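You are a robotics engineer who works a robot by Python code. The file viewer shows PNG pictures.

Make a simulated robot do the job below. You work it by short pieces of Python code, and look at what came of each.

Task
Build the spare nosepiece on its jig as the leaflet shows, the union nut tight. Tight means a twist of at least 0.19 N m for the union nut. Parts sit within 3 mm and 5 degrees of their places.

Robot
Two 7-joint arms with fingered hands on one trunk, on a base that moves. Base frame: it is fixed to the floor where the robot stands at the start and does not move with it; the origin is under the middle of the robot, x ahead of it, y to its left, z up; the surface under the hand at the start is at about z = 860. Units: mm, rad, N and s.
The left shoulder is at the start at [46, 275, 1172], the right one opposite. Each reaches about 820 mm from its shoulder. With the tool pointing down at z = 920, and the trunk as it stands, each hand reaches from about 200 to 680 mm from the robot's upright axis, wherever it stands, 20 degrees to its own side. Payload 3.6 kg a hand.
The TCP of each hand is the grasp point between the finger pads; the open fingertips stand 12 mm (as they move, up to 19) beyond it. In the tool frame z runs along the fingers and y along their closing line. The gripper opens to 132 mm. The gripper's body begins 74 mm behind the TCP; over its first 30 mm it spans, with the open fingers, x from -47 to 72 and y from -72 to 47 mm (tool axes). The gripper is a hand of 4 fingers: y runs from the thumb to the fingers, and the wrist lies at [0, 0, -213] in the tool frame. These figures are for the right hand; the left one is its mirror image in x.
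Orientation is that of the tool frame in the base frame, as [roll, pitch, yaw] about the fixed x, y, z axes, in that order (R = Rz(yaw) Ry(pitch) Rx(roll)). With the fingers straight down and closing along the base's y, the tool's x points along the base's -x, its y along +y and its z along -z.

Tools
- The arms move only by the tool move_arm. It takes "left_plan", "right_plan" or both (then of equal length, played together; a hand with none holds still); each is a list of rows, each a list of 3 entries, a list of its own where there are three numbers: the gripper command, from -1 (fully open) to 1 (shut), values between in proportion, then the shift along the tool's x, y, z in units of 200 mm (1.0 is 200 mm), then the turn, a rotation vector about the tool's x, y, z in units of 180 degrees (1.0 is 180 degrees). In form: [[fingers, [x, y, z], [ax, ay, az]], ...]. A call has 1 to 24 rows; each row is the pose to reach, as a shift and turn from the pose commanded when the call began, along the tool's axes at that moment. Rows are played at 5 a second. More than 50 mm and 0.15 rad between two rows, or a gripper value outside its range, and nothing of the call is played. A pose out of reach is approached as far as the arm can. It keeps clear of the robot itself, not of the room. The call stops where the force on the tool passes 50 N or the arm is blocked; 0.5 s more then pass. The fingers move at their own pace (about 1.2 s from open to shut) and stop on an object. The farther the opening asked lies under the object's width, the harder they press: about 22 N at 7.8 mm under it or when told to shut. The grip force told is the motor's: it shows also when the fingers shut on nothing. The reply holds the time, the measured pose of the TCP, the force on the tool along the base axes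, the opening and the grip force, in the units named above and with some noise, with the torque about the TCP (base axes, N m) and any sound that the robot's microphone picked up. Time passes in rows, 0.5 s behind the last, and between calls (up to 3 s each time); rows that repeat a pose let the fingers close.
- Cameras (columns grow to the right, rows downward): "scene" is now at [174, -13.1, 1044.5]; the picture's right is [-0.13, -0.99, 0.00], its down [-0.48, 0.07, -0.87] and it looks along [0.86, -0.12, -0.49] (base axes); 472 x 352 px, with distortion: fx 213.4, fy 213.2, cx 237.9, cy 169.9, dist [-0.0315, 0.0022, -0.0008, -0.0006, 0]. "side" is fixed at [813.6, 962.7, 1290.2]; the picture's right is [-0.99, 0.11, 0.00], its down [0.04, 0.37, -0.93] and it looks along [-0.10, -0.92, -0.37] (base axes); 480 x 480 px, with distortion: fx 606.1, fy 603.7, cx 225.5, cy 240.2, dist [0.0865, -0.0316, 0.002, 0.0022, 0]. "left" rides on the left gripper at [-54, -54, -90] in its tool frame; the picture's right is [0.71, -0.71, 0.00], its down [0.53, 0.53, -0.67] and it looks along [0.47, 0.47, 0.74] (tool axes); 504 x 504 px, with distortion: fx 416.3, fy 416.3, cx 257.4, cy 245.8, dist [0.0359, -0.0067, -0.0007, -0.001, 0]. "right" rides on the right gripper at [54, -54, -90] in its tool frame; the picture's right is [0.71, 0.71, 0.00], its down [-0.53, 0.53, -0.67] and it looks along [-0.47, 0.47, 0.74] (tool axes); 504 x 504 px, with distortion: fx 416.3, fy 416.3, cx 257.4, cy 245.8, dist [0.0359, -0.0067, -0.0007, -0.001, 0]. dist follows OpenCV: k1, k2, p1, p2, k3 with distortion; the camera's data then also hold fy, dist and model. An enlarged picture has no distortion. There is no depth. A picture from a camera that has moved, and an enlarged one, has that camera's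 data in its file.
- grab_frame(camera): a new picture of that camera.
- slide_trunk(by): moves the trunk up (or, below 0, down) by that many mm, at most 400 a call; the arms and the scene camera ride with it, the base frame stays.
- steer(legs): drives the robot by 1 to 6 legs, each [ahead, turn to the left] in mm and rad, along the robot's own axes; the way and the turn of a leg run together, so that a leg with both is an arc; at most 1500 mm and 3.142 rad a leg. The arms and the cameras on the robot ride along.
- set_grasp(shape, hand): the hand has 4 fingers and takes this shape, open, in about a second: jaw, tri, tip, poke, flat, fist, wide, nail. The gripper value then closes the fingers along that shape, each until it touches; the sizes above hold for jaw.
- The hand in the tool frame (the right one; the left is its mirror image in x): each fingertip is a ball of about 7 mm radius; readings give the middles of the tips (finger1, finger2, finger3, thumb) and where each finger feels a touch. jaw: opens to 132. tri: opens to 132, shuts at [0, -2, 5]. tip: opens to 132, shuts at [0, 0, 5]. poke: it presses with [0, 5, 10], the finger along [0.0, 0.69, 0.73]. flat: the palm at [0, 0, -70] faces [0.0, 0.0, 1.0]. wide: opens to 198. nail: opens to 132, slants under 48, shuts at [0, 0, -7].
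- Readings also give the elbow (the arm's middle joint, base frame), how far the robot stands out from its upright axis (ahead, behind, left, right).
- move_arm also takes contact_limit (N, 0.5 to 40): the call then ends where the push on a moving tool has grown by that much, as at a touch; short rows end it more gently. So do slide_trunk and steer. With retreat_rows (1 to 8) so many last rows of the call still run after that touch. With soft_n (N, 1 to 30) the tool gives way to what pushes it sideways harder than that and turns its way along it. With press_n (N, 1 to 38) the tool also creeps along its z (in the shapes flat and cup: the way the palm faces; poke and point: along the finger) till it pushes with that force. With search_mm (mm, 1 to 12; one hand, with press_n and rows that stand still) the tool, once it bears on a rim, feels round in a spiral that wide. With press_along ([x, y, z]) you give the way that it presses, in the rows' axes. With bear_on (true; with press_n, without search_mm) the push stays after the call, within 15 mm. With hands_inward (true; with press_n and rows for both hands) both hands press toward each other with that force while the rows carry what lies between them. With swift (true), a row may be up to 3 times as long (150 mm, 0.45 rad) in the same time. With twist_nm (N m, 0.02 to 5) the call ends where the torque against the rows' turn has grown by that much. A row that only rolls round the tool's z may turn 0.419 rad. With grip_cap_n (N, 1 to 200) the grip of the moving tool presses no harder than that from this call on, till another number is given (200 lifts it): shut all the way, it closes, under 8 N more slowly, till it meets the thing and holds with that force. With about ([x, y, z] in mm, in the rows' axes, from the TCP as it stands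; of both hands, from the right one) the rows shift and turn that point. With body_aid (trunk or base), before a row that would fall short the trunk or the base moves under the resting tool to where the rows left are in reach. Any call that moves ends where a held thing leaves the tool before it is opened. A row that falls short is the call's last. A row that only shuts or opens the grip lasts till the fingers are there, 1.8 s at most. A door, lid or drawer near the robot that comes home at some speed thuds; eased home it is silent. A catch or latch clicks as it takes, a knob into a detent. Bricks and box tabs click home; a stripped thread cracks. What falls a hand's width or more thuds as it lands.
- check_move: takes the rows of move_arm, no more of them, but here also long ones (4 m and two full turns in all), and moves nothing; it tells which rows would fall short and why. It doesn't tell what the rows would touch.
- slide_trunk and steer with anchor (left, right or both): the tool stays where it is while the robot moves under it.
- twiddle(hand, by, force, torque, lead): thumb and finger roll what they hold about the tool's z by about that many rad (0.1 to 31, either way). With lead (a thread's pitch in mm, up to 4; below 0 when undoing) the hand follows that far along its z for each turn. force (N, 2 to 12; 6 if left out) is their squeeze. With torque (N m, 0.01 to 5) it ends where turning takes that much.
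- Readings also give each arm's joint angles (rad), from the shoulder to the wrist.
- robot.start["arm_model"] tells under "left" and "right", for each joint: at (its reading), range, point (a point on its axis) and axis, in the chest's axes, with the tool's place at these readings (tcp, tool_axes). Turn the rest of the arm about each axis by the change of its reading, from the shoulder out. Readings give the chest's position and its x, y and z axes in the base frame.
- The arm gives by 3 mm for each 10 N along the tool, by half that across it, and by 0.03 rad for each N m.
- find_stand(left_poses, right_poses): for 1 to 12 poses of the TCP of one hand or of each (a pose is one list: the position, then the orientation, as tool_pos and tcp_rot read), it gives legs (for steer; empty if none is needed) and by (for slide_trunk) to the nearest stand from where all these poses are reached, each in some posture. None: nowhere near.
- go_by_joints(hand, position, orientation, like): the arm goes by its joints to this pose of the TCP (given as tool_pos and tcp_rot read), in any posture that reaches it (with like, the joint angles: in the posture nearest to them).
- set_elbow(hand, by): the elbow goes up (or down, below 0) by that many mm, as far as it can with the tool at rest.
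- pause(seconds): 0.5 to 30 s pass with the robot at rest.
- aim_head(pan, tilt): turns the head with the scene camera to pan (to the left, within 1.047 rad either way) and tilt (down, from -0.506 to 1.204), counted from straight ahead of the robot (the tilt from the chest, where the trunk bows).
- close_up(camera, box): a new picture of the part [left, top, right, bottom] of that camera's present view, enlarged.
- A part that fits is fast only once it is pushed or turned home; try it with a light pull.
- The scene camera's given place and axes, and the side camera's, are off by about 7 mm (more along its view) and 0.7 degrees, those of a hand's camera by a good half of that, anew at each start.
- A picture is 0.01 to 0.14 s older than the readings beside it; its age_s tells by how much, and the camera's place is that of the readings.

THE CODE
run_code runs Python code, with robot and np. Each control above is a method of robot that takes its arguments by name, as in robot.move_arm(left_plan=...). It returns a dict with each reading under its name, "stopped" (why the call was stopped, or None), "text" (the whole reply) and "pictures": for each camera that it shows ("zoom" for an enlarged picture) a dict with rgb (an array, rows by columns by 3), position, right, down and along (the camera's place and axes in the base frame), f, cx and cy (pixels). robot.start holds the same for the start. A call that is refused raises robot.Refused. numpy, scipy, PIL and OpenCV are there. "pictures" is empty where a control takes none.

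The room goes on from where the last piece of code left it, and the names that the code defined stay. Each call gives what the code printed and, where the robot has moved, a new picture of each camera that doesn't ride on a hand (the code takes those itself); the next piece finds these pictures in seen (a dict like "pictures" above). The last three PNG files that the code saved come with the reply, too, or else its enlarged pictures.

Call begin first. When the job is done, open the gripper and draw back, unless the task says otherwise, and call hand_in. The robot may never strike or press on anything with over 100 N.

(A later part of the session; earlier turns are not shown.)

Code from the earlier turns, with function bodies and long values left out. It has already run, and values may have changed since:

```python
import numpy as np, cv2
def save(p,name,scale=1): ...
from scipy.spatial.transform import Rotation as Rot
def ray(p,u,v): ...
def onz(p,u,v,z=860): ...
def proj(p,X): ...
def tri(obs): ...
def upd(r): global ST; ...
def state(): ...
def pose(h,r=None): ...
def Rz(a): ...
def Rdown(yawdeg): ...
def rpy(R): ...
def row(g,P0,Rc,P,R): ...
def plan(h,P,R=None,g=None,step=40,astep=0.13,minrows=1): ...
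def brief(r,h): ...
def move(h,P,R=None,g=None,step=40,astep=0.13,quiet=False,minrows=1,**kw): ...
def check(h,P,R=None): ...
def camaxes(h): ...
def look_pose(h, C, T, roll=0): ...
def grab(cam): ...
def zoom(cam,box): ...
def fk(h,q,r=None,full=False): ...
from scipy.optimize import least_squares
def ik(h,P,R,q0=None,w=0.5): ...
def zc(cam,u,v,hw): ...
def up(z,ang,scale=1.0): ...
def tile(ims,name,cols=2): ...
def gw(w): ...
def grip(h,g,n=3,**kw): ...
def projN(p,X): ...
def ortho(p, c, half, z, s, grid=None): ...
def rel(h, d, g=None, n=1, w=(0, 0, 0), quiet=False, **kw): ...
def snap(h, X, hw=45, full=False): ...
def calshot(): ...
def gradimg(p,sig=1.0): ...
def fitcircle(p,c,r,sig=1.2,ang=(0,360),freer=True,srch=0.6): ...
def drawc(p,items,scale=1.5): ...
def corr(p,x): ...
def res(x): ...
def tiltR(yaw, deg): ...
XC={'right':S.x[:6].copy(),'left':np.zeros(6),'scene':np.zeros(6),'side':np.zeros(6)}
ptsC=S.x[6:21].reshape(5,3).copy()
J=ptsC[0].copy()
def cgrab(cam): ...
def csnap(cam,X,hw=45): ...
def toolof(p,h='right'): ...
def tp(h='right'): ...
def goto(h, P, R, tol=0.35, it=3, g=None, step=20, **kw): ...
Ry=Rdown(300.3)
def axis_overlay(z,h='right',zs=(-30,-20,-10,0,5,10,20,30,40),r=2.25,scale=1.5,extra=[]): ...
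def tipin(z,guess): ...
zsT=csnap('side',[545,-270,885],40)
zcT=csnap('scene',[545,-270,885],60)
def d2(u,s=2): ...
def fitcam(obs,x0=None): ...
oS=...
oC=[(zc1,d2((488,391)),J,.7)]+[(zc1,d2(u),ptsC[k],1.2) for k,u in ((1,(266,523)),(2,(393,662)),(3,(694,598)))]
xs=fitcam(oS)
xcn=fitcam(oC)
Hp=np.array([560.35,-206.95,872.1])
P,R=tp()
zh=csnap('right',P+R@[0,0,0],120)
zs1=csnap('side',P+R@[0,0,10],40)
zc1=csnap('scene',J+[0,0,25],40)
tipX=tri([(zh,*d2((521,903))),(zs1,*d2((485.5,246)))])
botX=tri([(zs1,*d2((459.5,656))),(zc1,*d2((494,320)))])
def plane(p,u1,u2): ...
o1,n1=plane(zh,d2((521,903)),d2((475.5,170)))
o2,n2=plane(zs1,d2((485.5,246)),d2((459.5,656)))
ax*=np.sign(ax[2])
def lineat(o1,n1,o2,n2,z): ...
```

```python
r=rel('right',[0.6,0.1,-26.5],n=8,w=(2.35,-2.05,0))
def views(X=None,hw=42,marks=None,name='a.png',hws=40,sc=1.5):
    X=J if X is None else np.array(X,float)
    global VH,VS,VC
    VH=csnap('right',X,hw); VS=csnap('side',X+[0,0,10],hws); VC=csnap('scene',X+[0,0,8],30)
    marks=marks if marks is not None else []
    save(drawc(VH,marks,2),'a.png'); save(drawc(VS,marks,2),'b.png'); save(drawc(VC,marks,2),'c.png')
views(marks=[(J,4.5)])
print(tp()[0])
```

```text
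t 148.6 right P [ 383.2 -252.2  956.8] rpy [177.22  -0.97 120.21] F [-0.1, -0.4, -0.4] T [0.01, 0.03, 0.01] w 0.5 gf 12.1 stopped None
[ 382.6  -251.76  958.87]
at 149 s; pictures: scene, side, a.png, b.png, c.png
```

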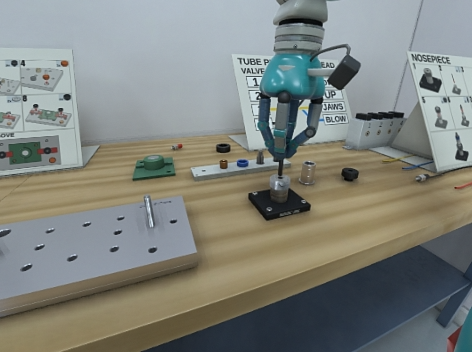

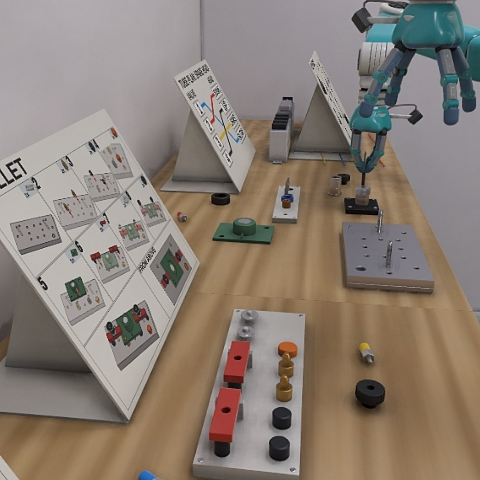

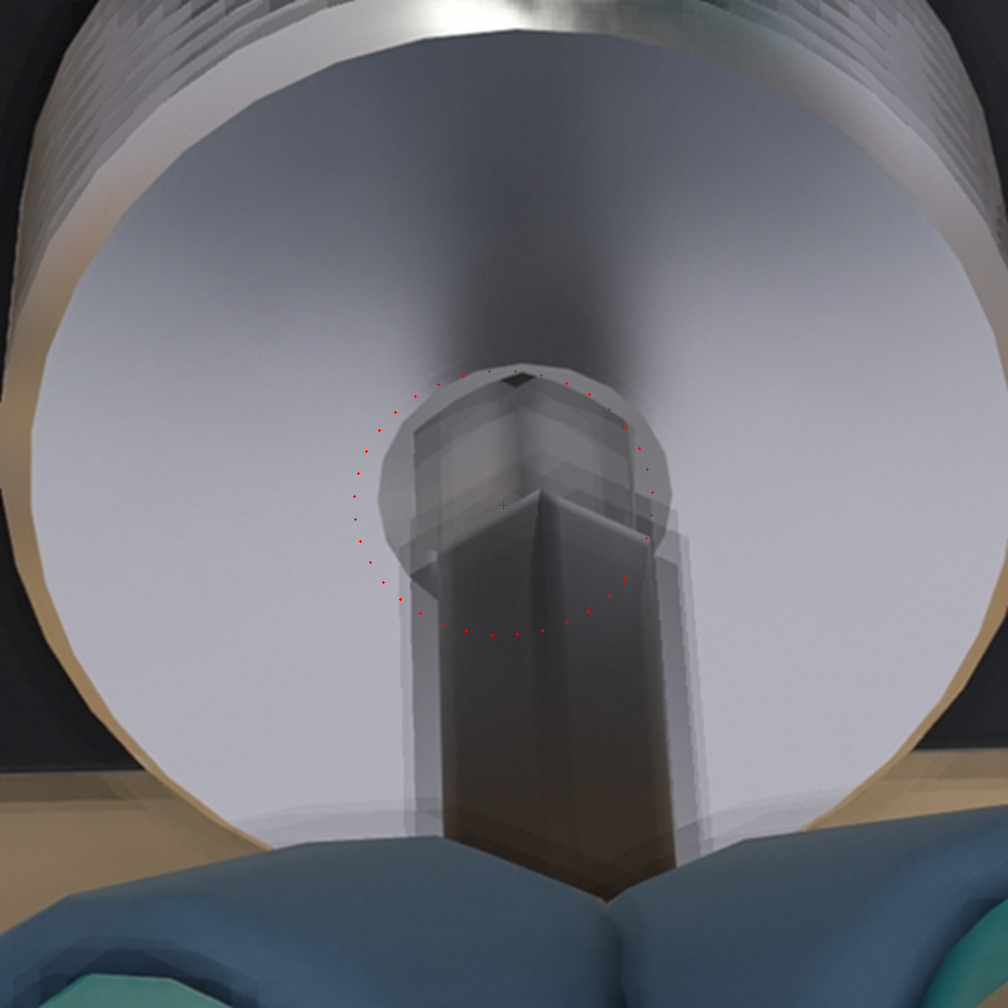

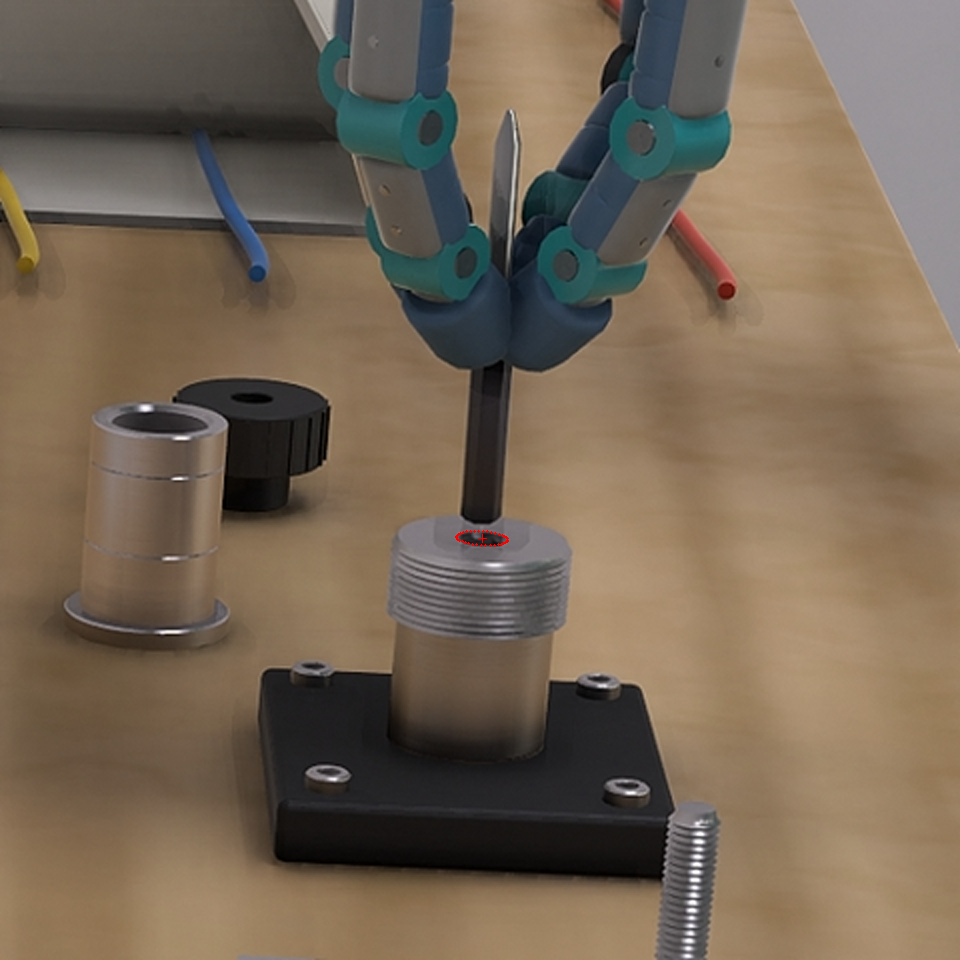

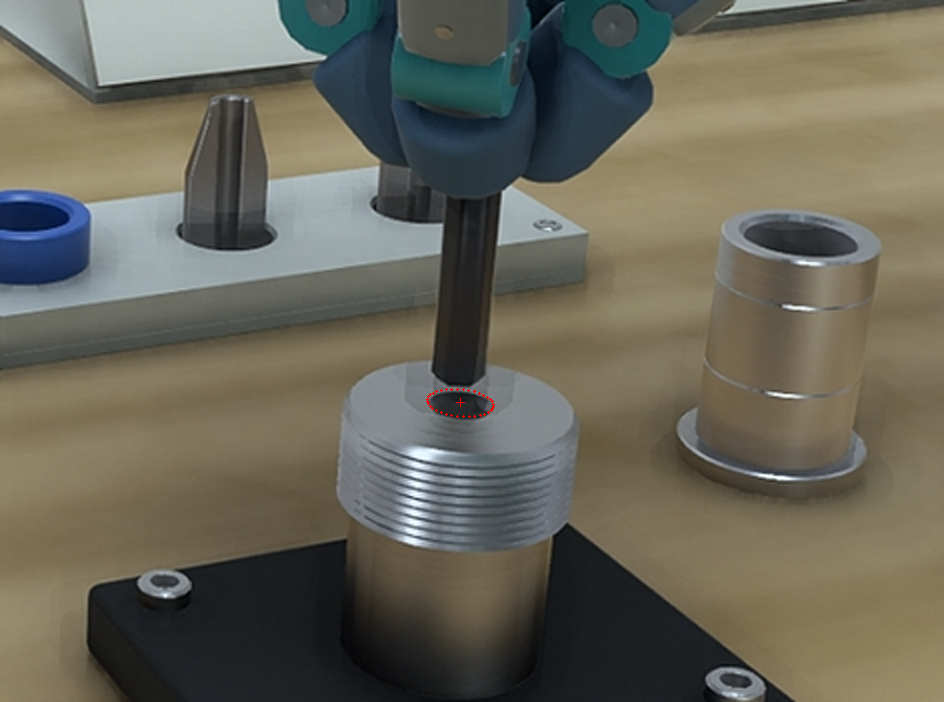

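```python
N_=np.array([np.cos(np.radians(-14.7)),np.sin(np.radians(-14.7)),0]); T_=np.array([-N_[1],N_[0],0]); Z_=np.array([0,0,1.])
r=rel('right',-0.55*T_-1.5*Z_,n=2)
r=rel('right',-9*Z_,n=14,contact_limit=3)
r=state(); print(r['right_mean force'],tp()[0])
views(marks=[])
```

```text
t 149.5 right P [ 382.7 -252.8  956.5] rpy [177.22  -0.97 120.21] F [0.2, -0.6, -0.8] T [0.03, 0.0, 0.0] w 0.0 gf 11.8 stopped None
t 152.8 right P [ 382.8 -253.1  947.3] rpy [177.22  -0.97 120.21] F [0.1, 0.0, 0.9] T [0.01, 0.04, 0.02] w 0.0 gf 11.9 stopped None
[-0.55, 0.22, -0.02] [ 383.02 -253.91  948.89]
at 153 s; pictures: scene, side, a.png, b.png, c.png
```

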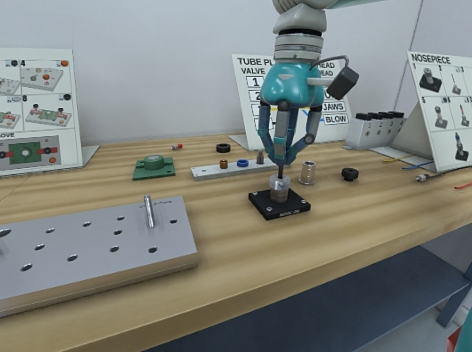

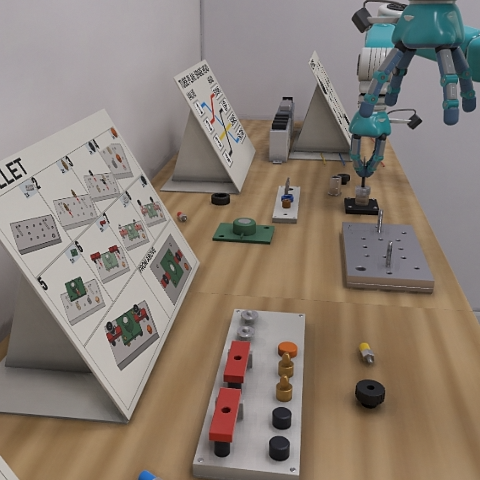

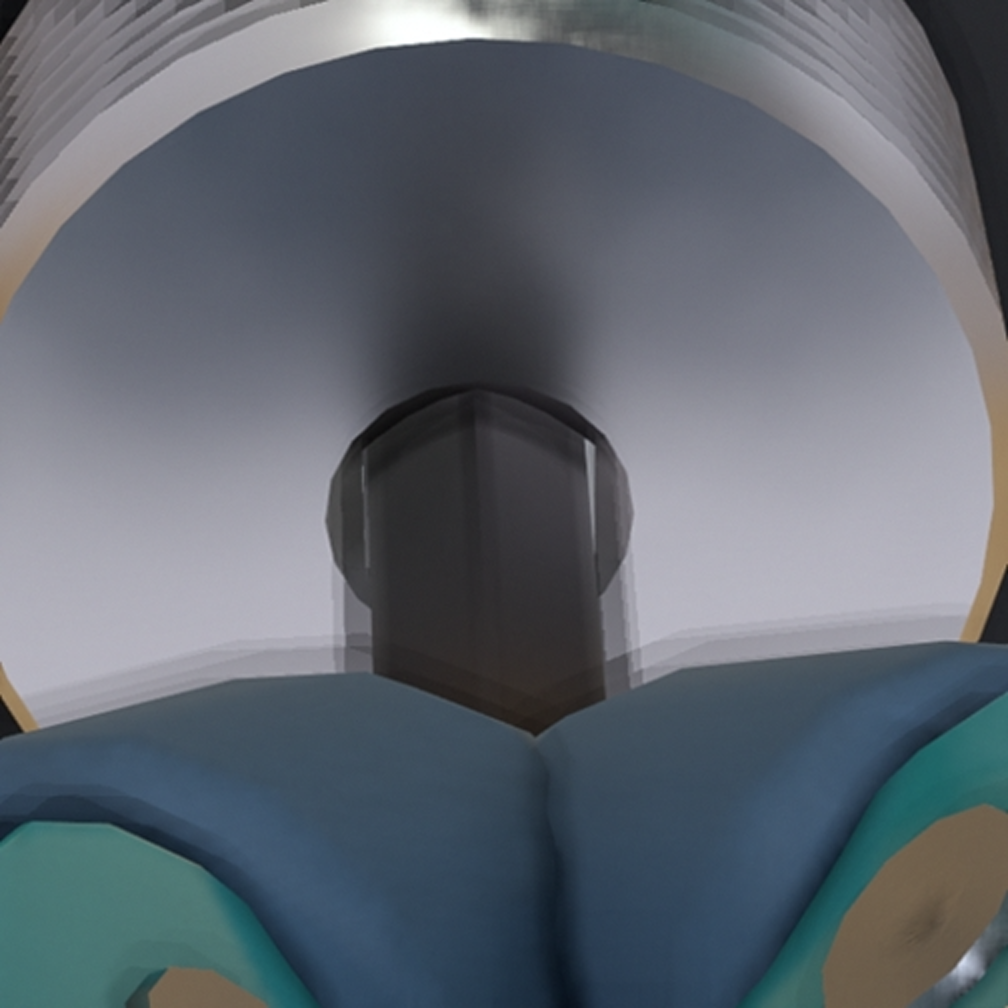

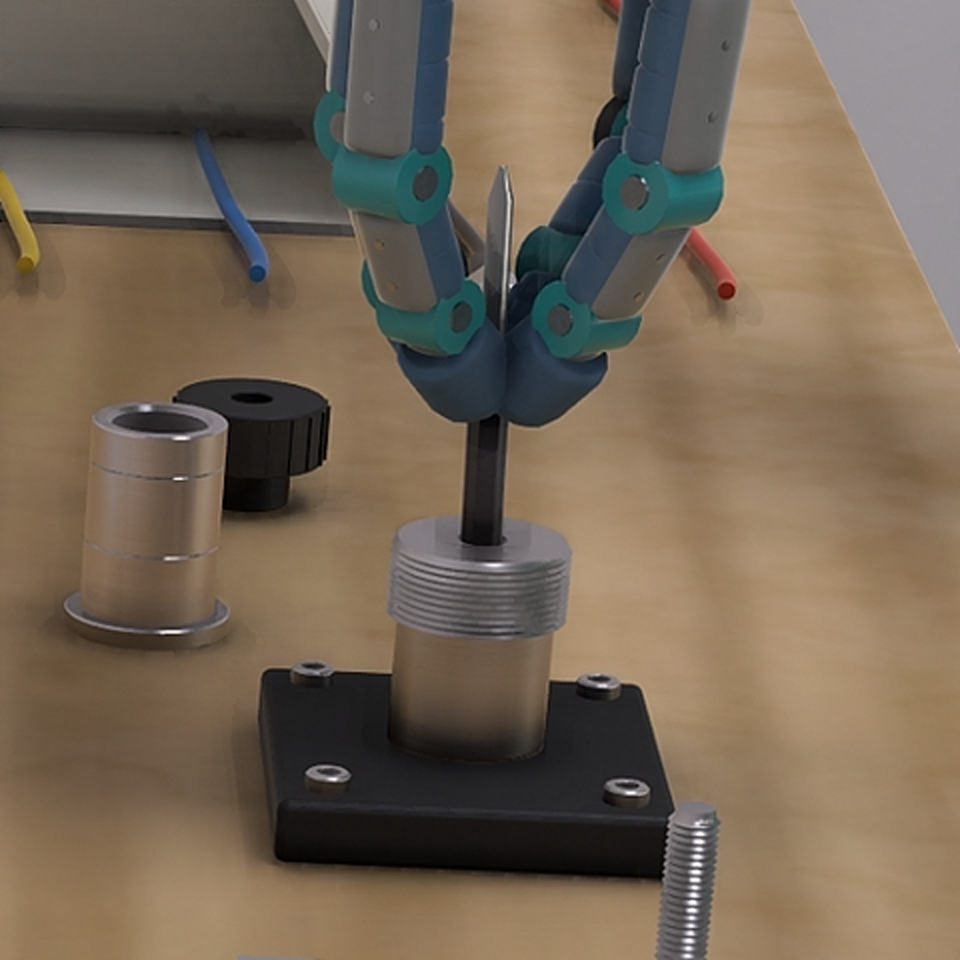

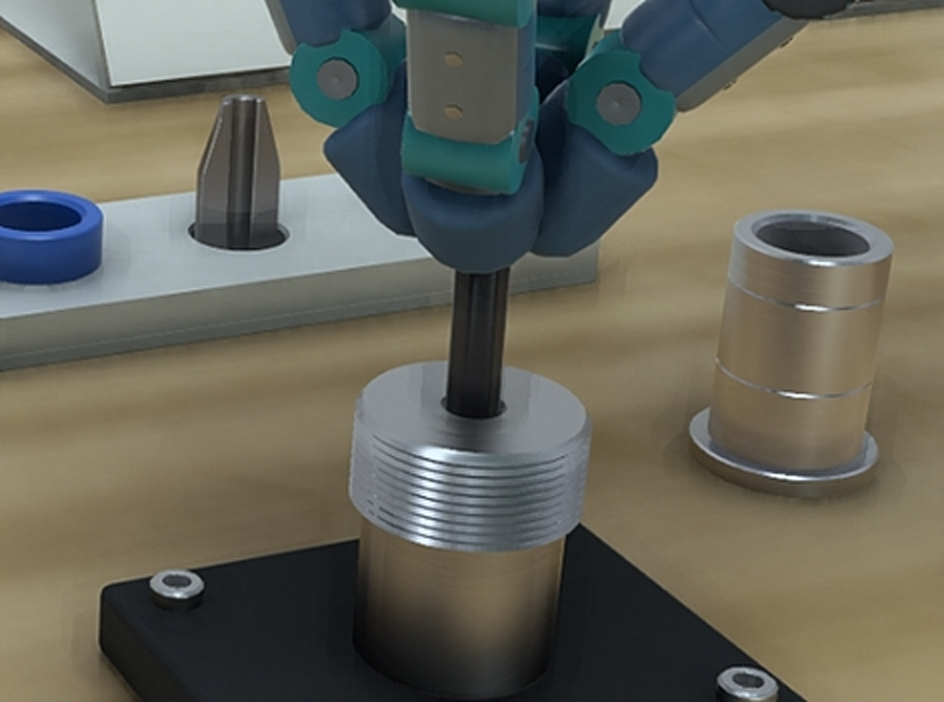

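```python
r=rel('right',-14*Z_,n=18,contact_limit=4); print(r['text'].split('\n')[:3])
r=state(); print(r['right_mean force'],tp()[0]); print([l for l in r['text'].split('\n') if 'sound' in l or 'heard' in l])
views(marks=[])
```

```text
t 156.7 right P [ 383.  -253.6  940.1] rpy [177.22  -0.97 120.21] F [-1.0, -0.3, 2.9] T [-0.01, 0.01, 0.01] w 0.0 gf 12.1 stopped stopped in row 15 (right hand): the force on the tool changed by as much as was asked; the commanded pose now lies on the row's line, as far along as the tool got
['time: 156.7', 'left_tool_pos: [472.4, 178.1, 1153.0]', 'left_tcp_rot: [3.139, -0.002, -3.009]']
[-0.88, -0.11, 2.89] [ 383.08 -252.62  941.04]
[]
at 157 s; pictures: scene, side, a.png, b.png, c.png
```

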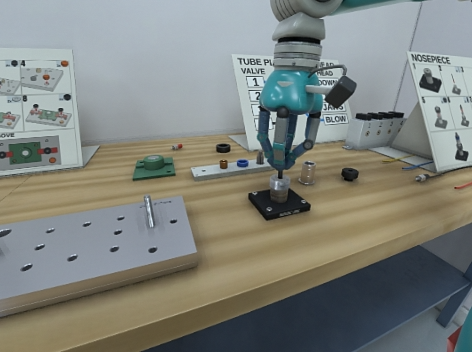

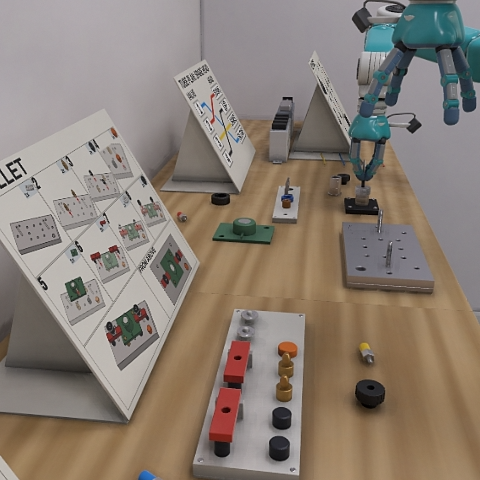

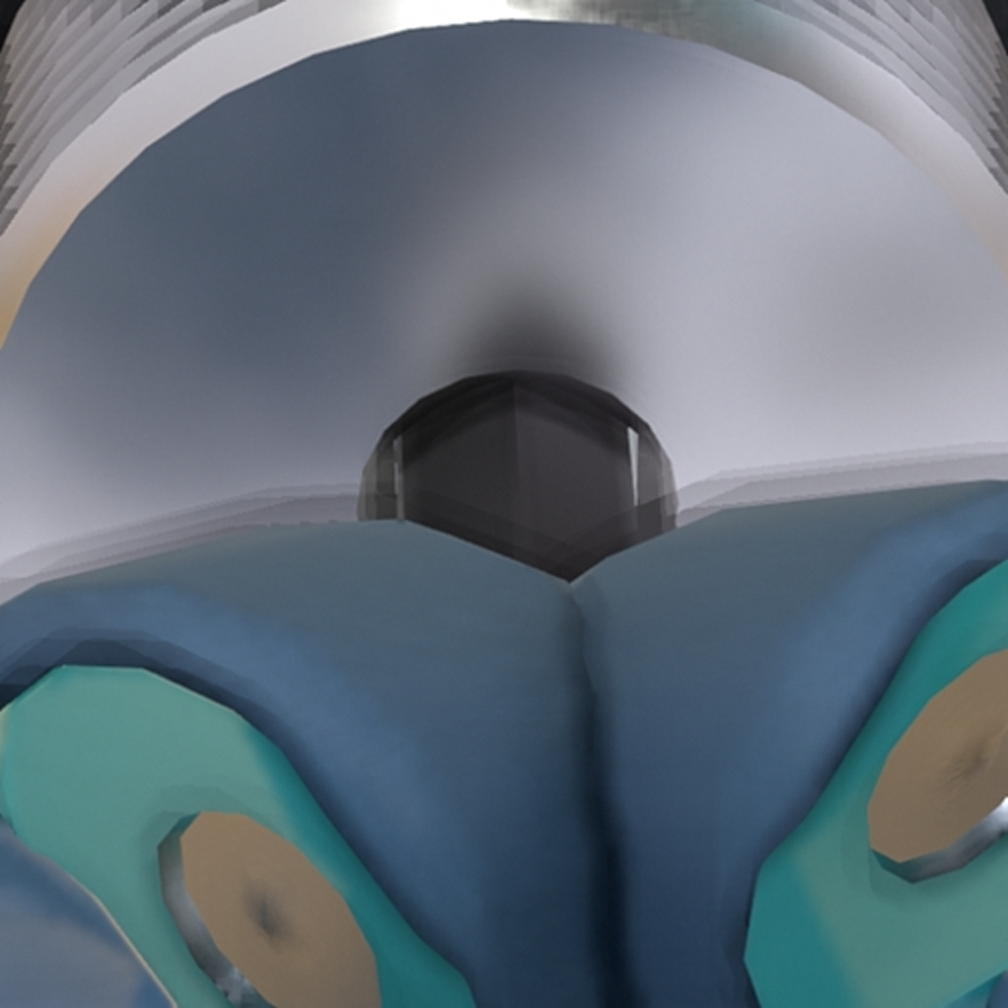

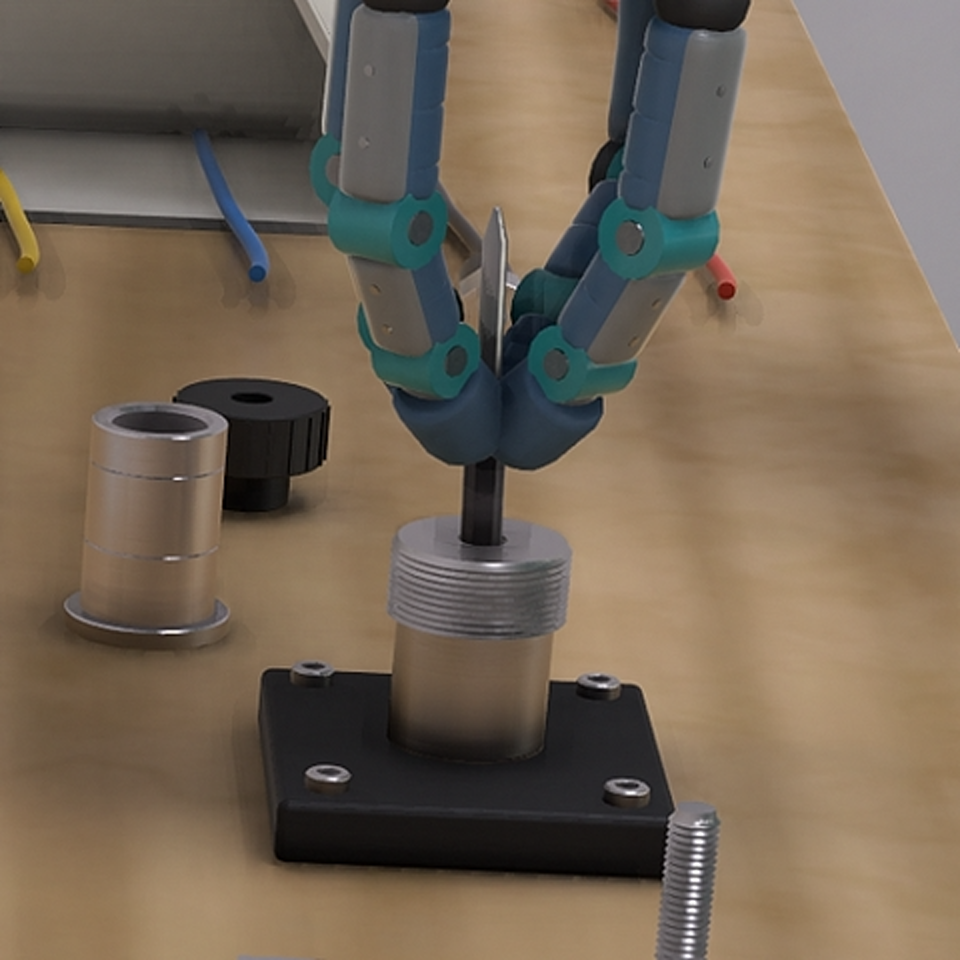

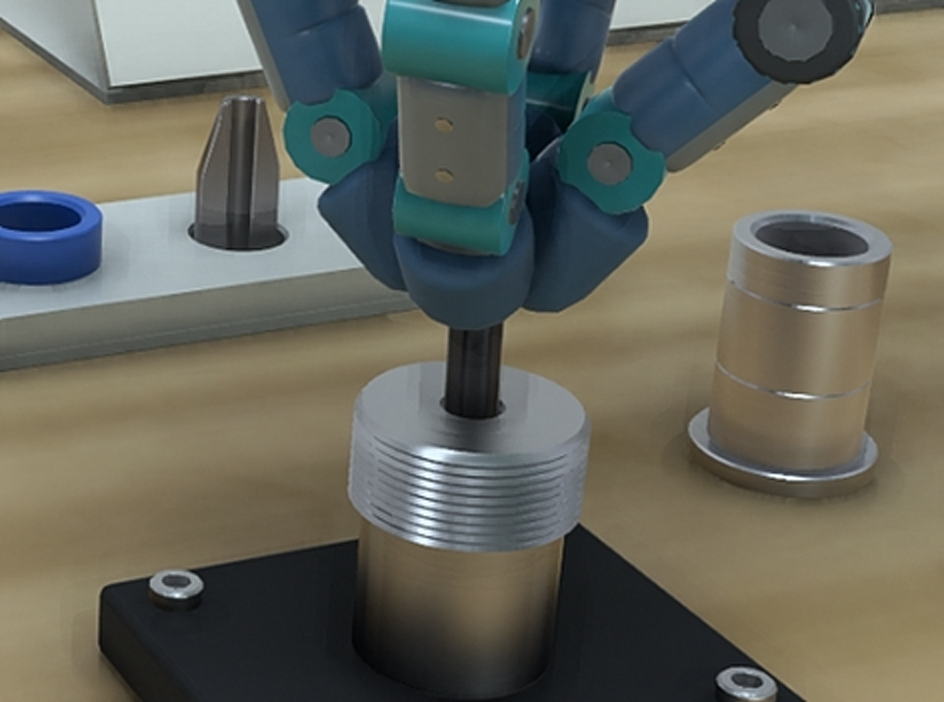

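```python
r=rel('right',[0,0,0],n=8,press_n=6); print(r['right_mean force'] if 'right_mean force' in r else '',tp()[0])
r=grip('right',gw(34))
r=rel('right',50*Z_,n=5)
views(J+[0,0,25],hw=80,hws=40)
```

```text
t 159.3 right P [ 382.9 -253.8  939.7] rpy [177.1   -1.09 120.21] F [-0.7, 1.0, 5.2] T [-0.03, -0.01, 0.01] w 0.0 gf 12.0 stopped None
[-1.31, 0.08, 5.37] [ 382.99 -252.86  940.62]
t 161.9 right P [ 383.7 -253.2  938.1] rpy [177.16  -1.03 120.26] F [0.4, 0.3, 0.6] T [0.01, 0.01, 0.0] w 33.7 gf 0.1 stopped None
t 163.3 right P [ 382.8 -252.7  988. ] rpy [177.1   -1.09 120.26] F [0.5, 0.4, -0.3] T [-0.02, 0.01, 0.01] w 33.7 gf 0.1 stopped None
at 163 s; pictures: scene, side, a.png, b.png, c.png
```

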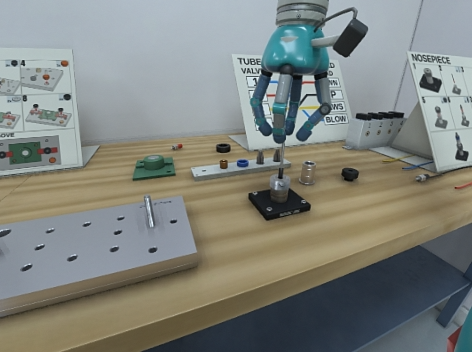

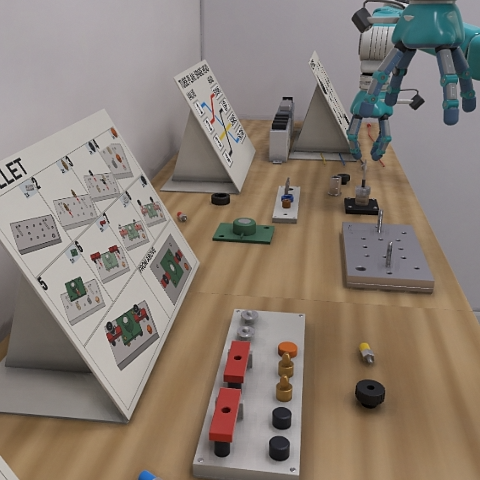

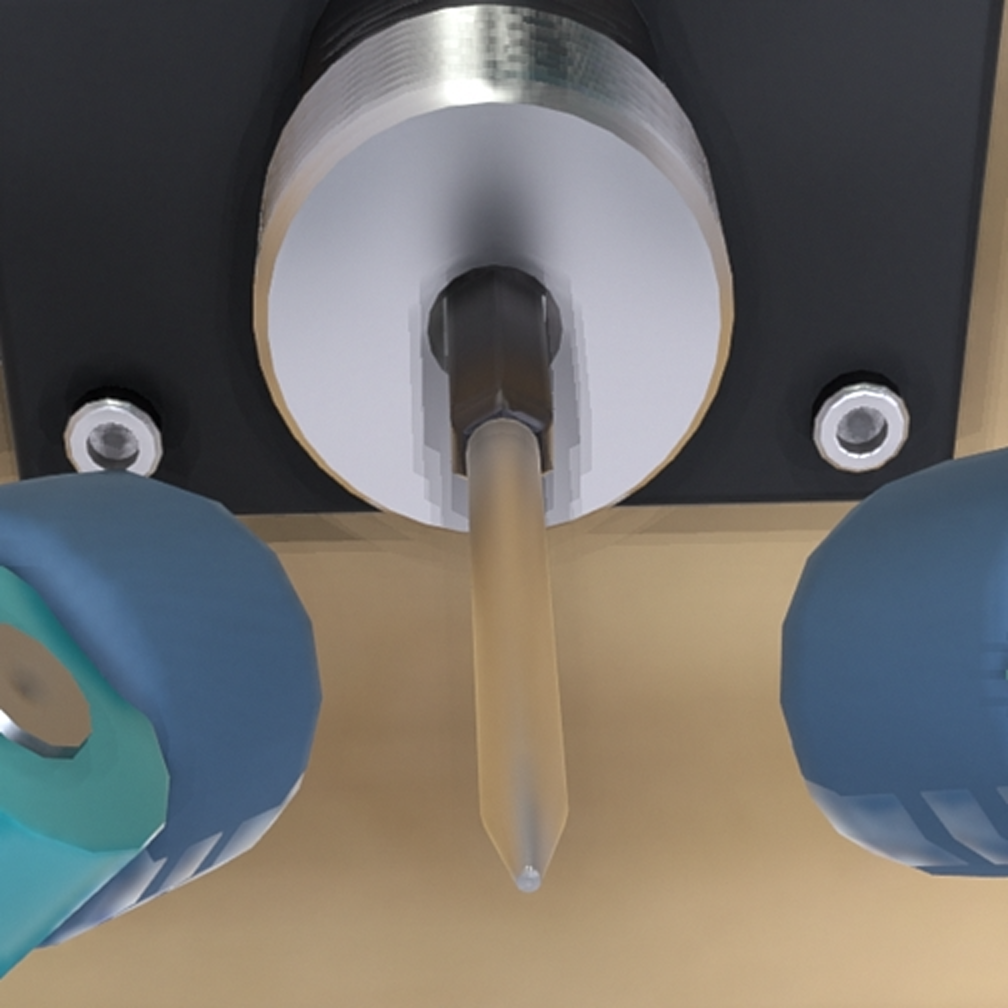

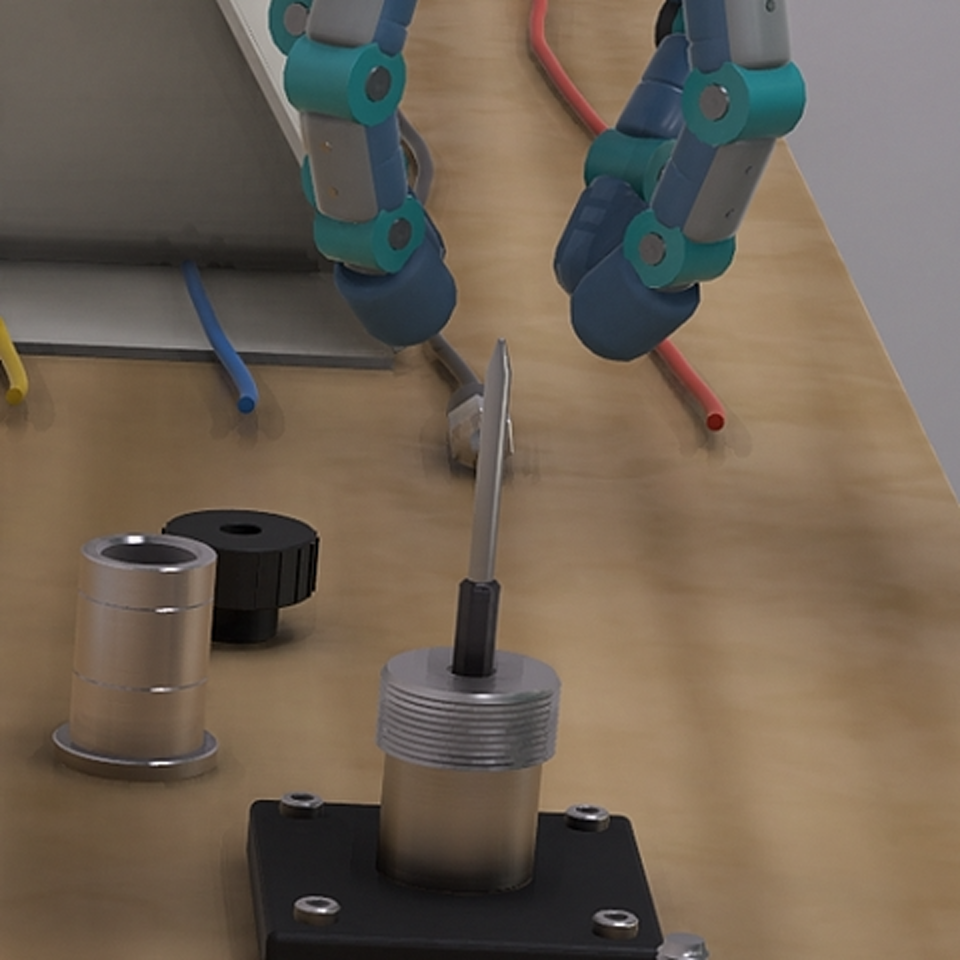

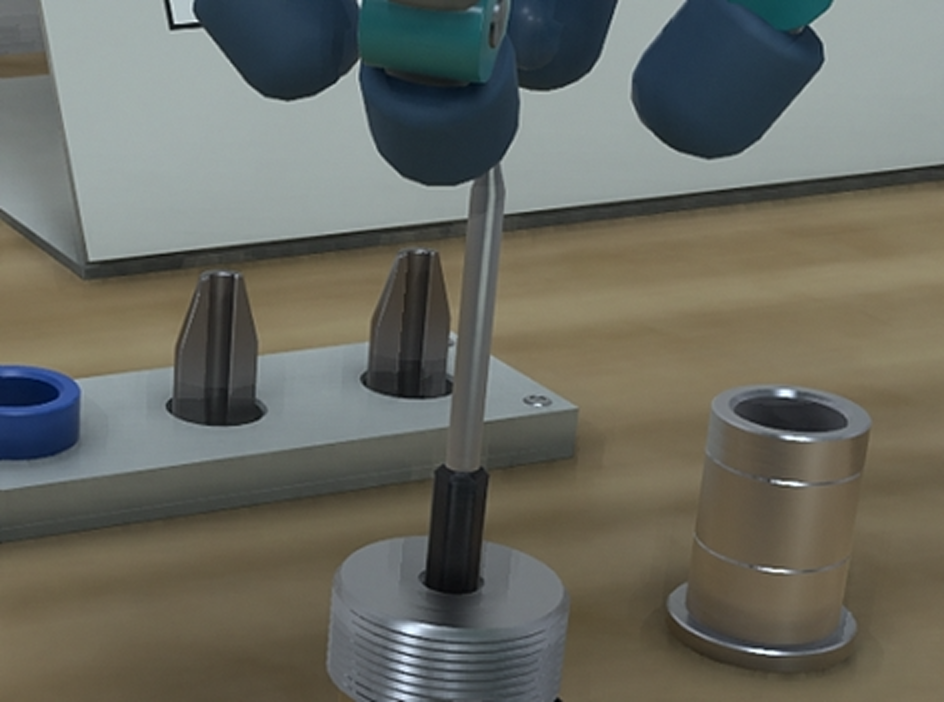

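```python
pinTip=tri([(VH,*d2((528,880))),(VS,*d2((501.5,339)))]);print(pinTip)
r=rel('right',25*Z_,n=2,quiet=True)
r=move('right',[548.7,-251.5,1010],Ry,step=30,quiet=True)
r=move('right',[548.7,-251.5,925],Ry,g=gw(40),step=20)
B0=np.array([548.7,-251.5,889])
views(B0,hw=70,marks=[(B0,8.5),(B0-[0,0,16],8.5)])
```

```text
(array([ 382.96, -253.67,  973.16]), [0.56, 0.56])
t 167.2 right P [ 548.  -253.2  923.1] rpy [179.85   0.11 120.38] F [-0.4, 0.4, 0.2] T [-0.02, -0.02, 0.02] w 40.0 gf 0.0 stopped None
at 167 s; pictures: scene, side, a.png, b.png, c.png
```

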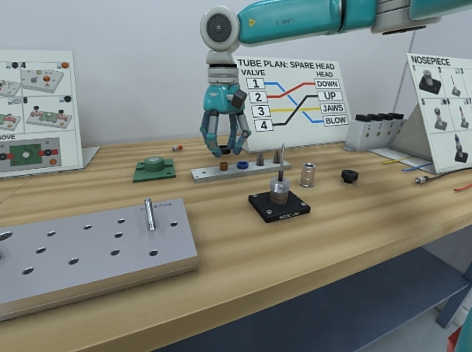

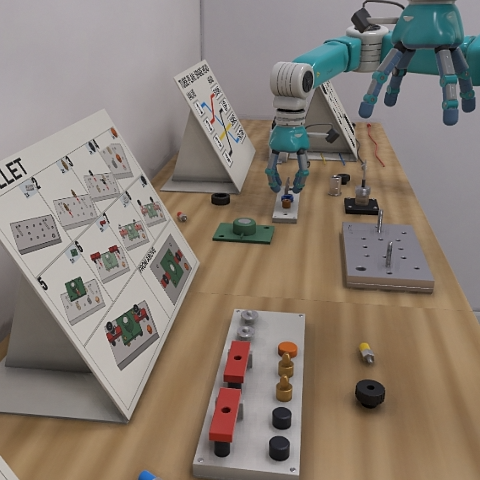

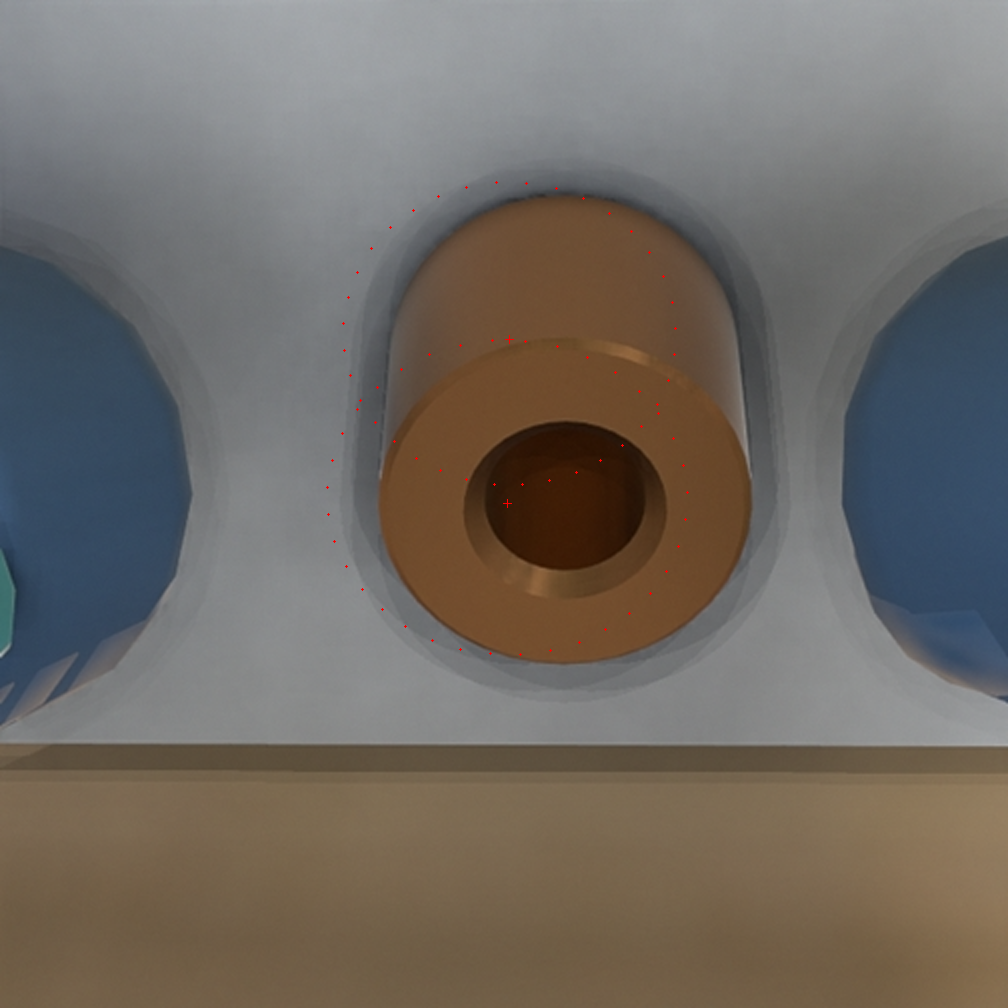

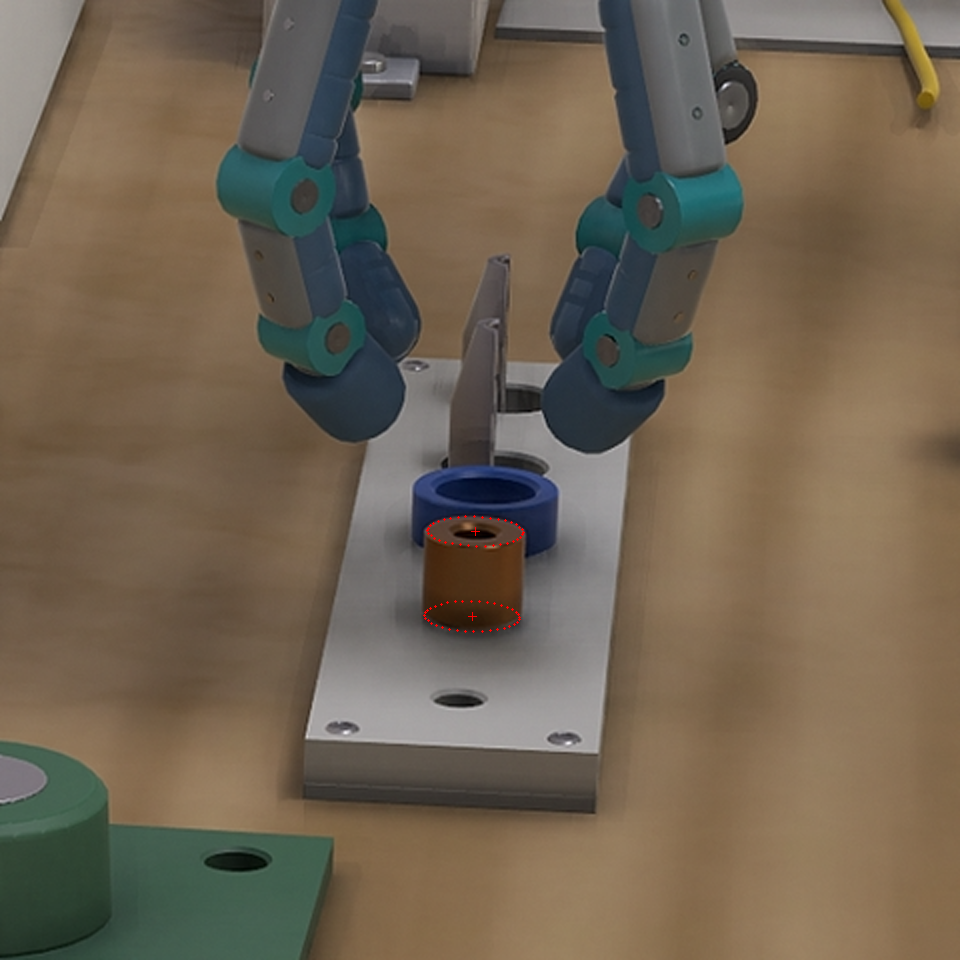

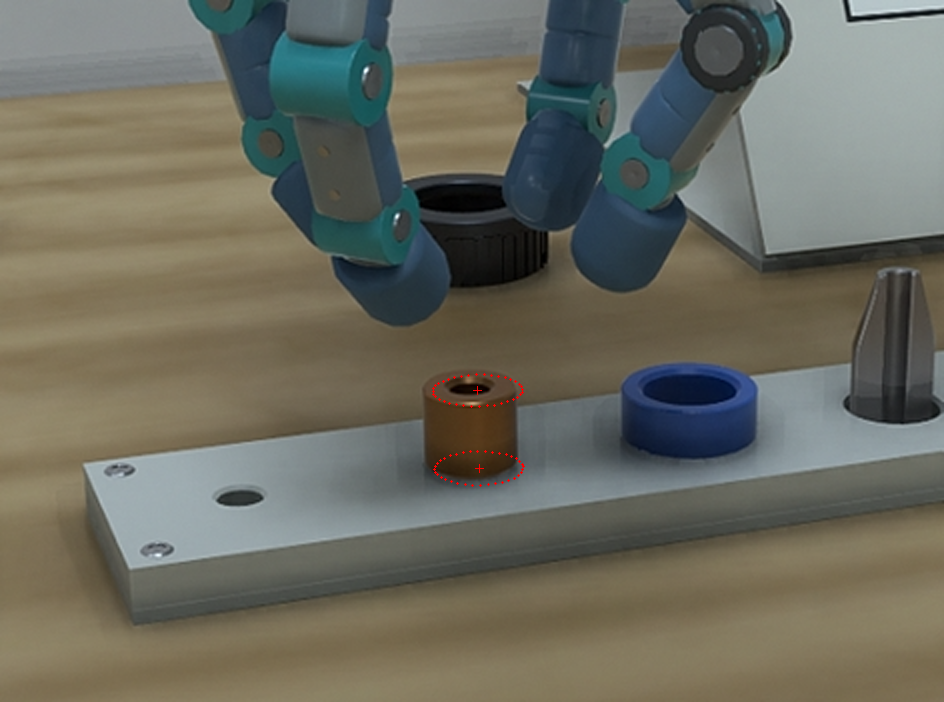

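```python
B=onz(VH,*d2((565,510)),889); P,R=tp(); print(B,P)
d=B-P; d[2]=888.5-P[2]
r=rel('right',[d[0],d[1],d[2]/2],n=3,quiet=True)
r=rel('right',[0,0,d[2]/2],n=5,contact_limit=4)
z=csnap('right',B,90); 
cc,rr,_=fitcircle(z,B,4.7,srch=1.2); P,R=tp(); print(cc,rr,P,cc-P)
save(axis_overlay(z,zs=(P[2]-889,),r=8.65,extra=[(cc,rr,(0,255,0))]),'a.png')
save(csnap('side',B,40),'b.png',1.5)
```

```text
[ 549.72 -248.91  889.  ] [ 549.92 -251.31  924.08]
t 169.5 right P [ 548.7 -251.4  887.5] rpy [179.97   0.11 120.38] F [-0.5, 0.2, -0.1] T [0.02, 0.0, -0.01] w 40.0 gf 0.0 stopped None
[ 548.49 -250.27  889.  ] 3.8118203296871758 [ 548.71 -250.97  890.3 ] [-0.22  0.7  -1.3 ]
at 170 s; pictures: scene, side, a.png, b.png
```

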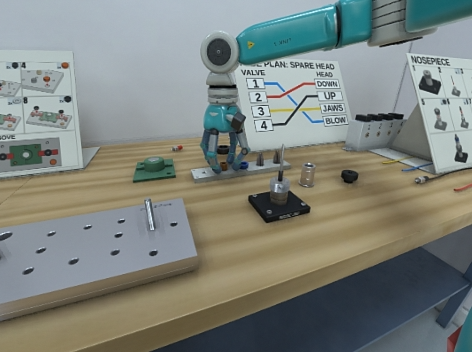

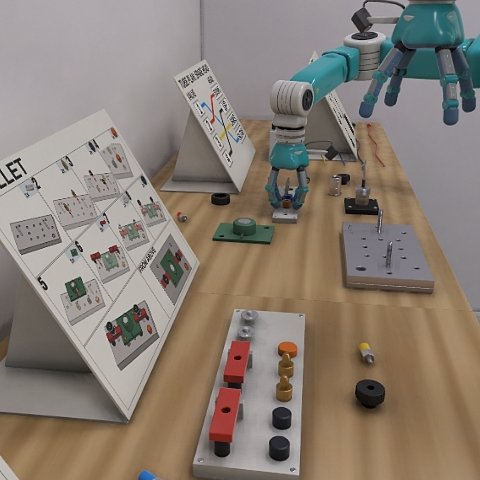

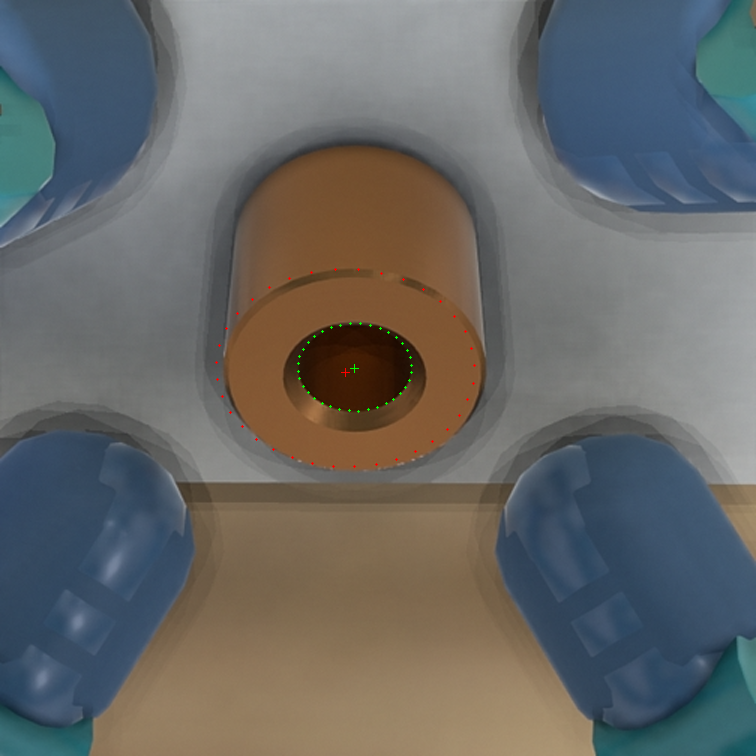

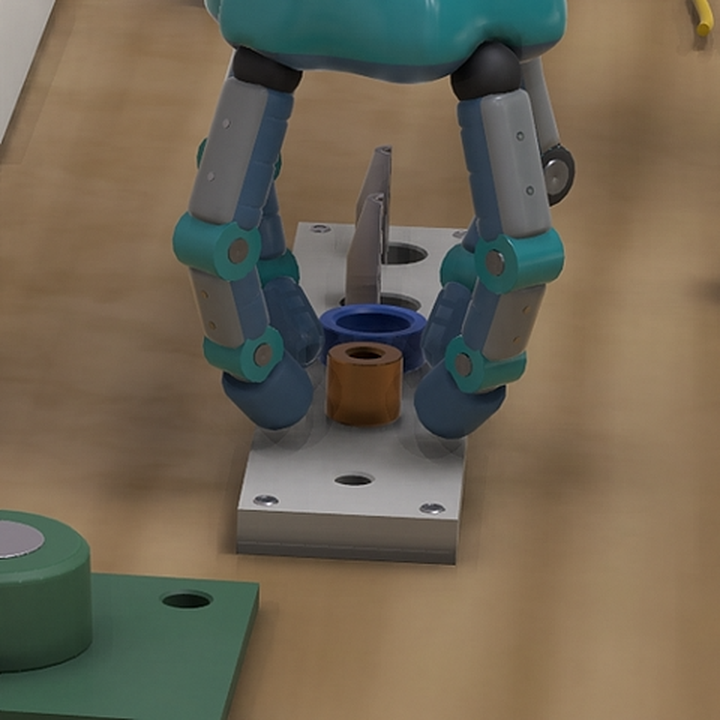

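```python
r=grip('right',1,grip_cap_n=7); print(r.get('right_touch'),r['right_fingertips'])
Pg=tp()[0]; print(Pg)
r=rel('right',20*Z_,n=4,quiet=True)
r=move('right',[548.7,-251.5,1012],Ry,step=30,quiet=True)
r=move('right',[383,-253.7,1012],Ry,step=30,quiet=True)
P,R=tp(); r=rel('right',np.array([383,-253.7,995])-P,n=4,w=np.degrees(Rot.from_matrix(Ry@R.T).as_rotvec()))
print(tp()[0])
views(pinTip[0]+[0,0,10],hw=80,marks=[(pinTip[0],1)])
```

```text
t 171.5 right P [ 548.9 -251.2  887.8] rpy [179.97   0.11 120.38] F [-0.5, -0.2, -1.0] T [-0.03, -0.03, -0.02] w 13.4 gf 7.3 stopped None
[[7.5, -0.1, 6.3], [0.4, 6.8, 6.4], [-8.6, -0.4, 4.9], [-0.2, -9.9, 4.8]] [[13.2, -0.3, 6.5], [-0.3, 11.9, 6.2], [-14.4, -0.4, 5.1], [0.4, -14.0, 5.3]]
[ 548.85 -250.76  890.64]
t 176.9 right P [ 382.8 -252.5  994.7] rpy [-179.34   -0.06  120.26] F [-0.4, -0.4, -1.0] T [0.03, 0.02, 0.0] w 13.0 gf 7.0 stopped None
[ 382.38 -251.89  995.25]
at 177 s; pictures: scene, side, a.png, b.png, c.png
```

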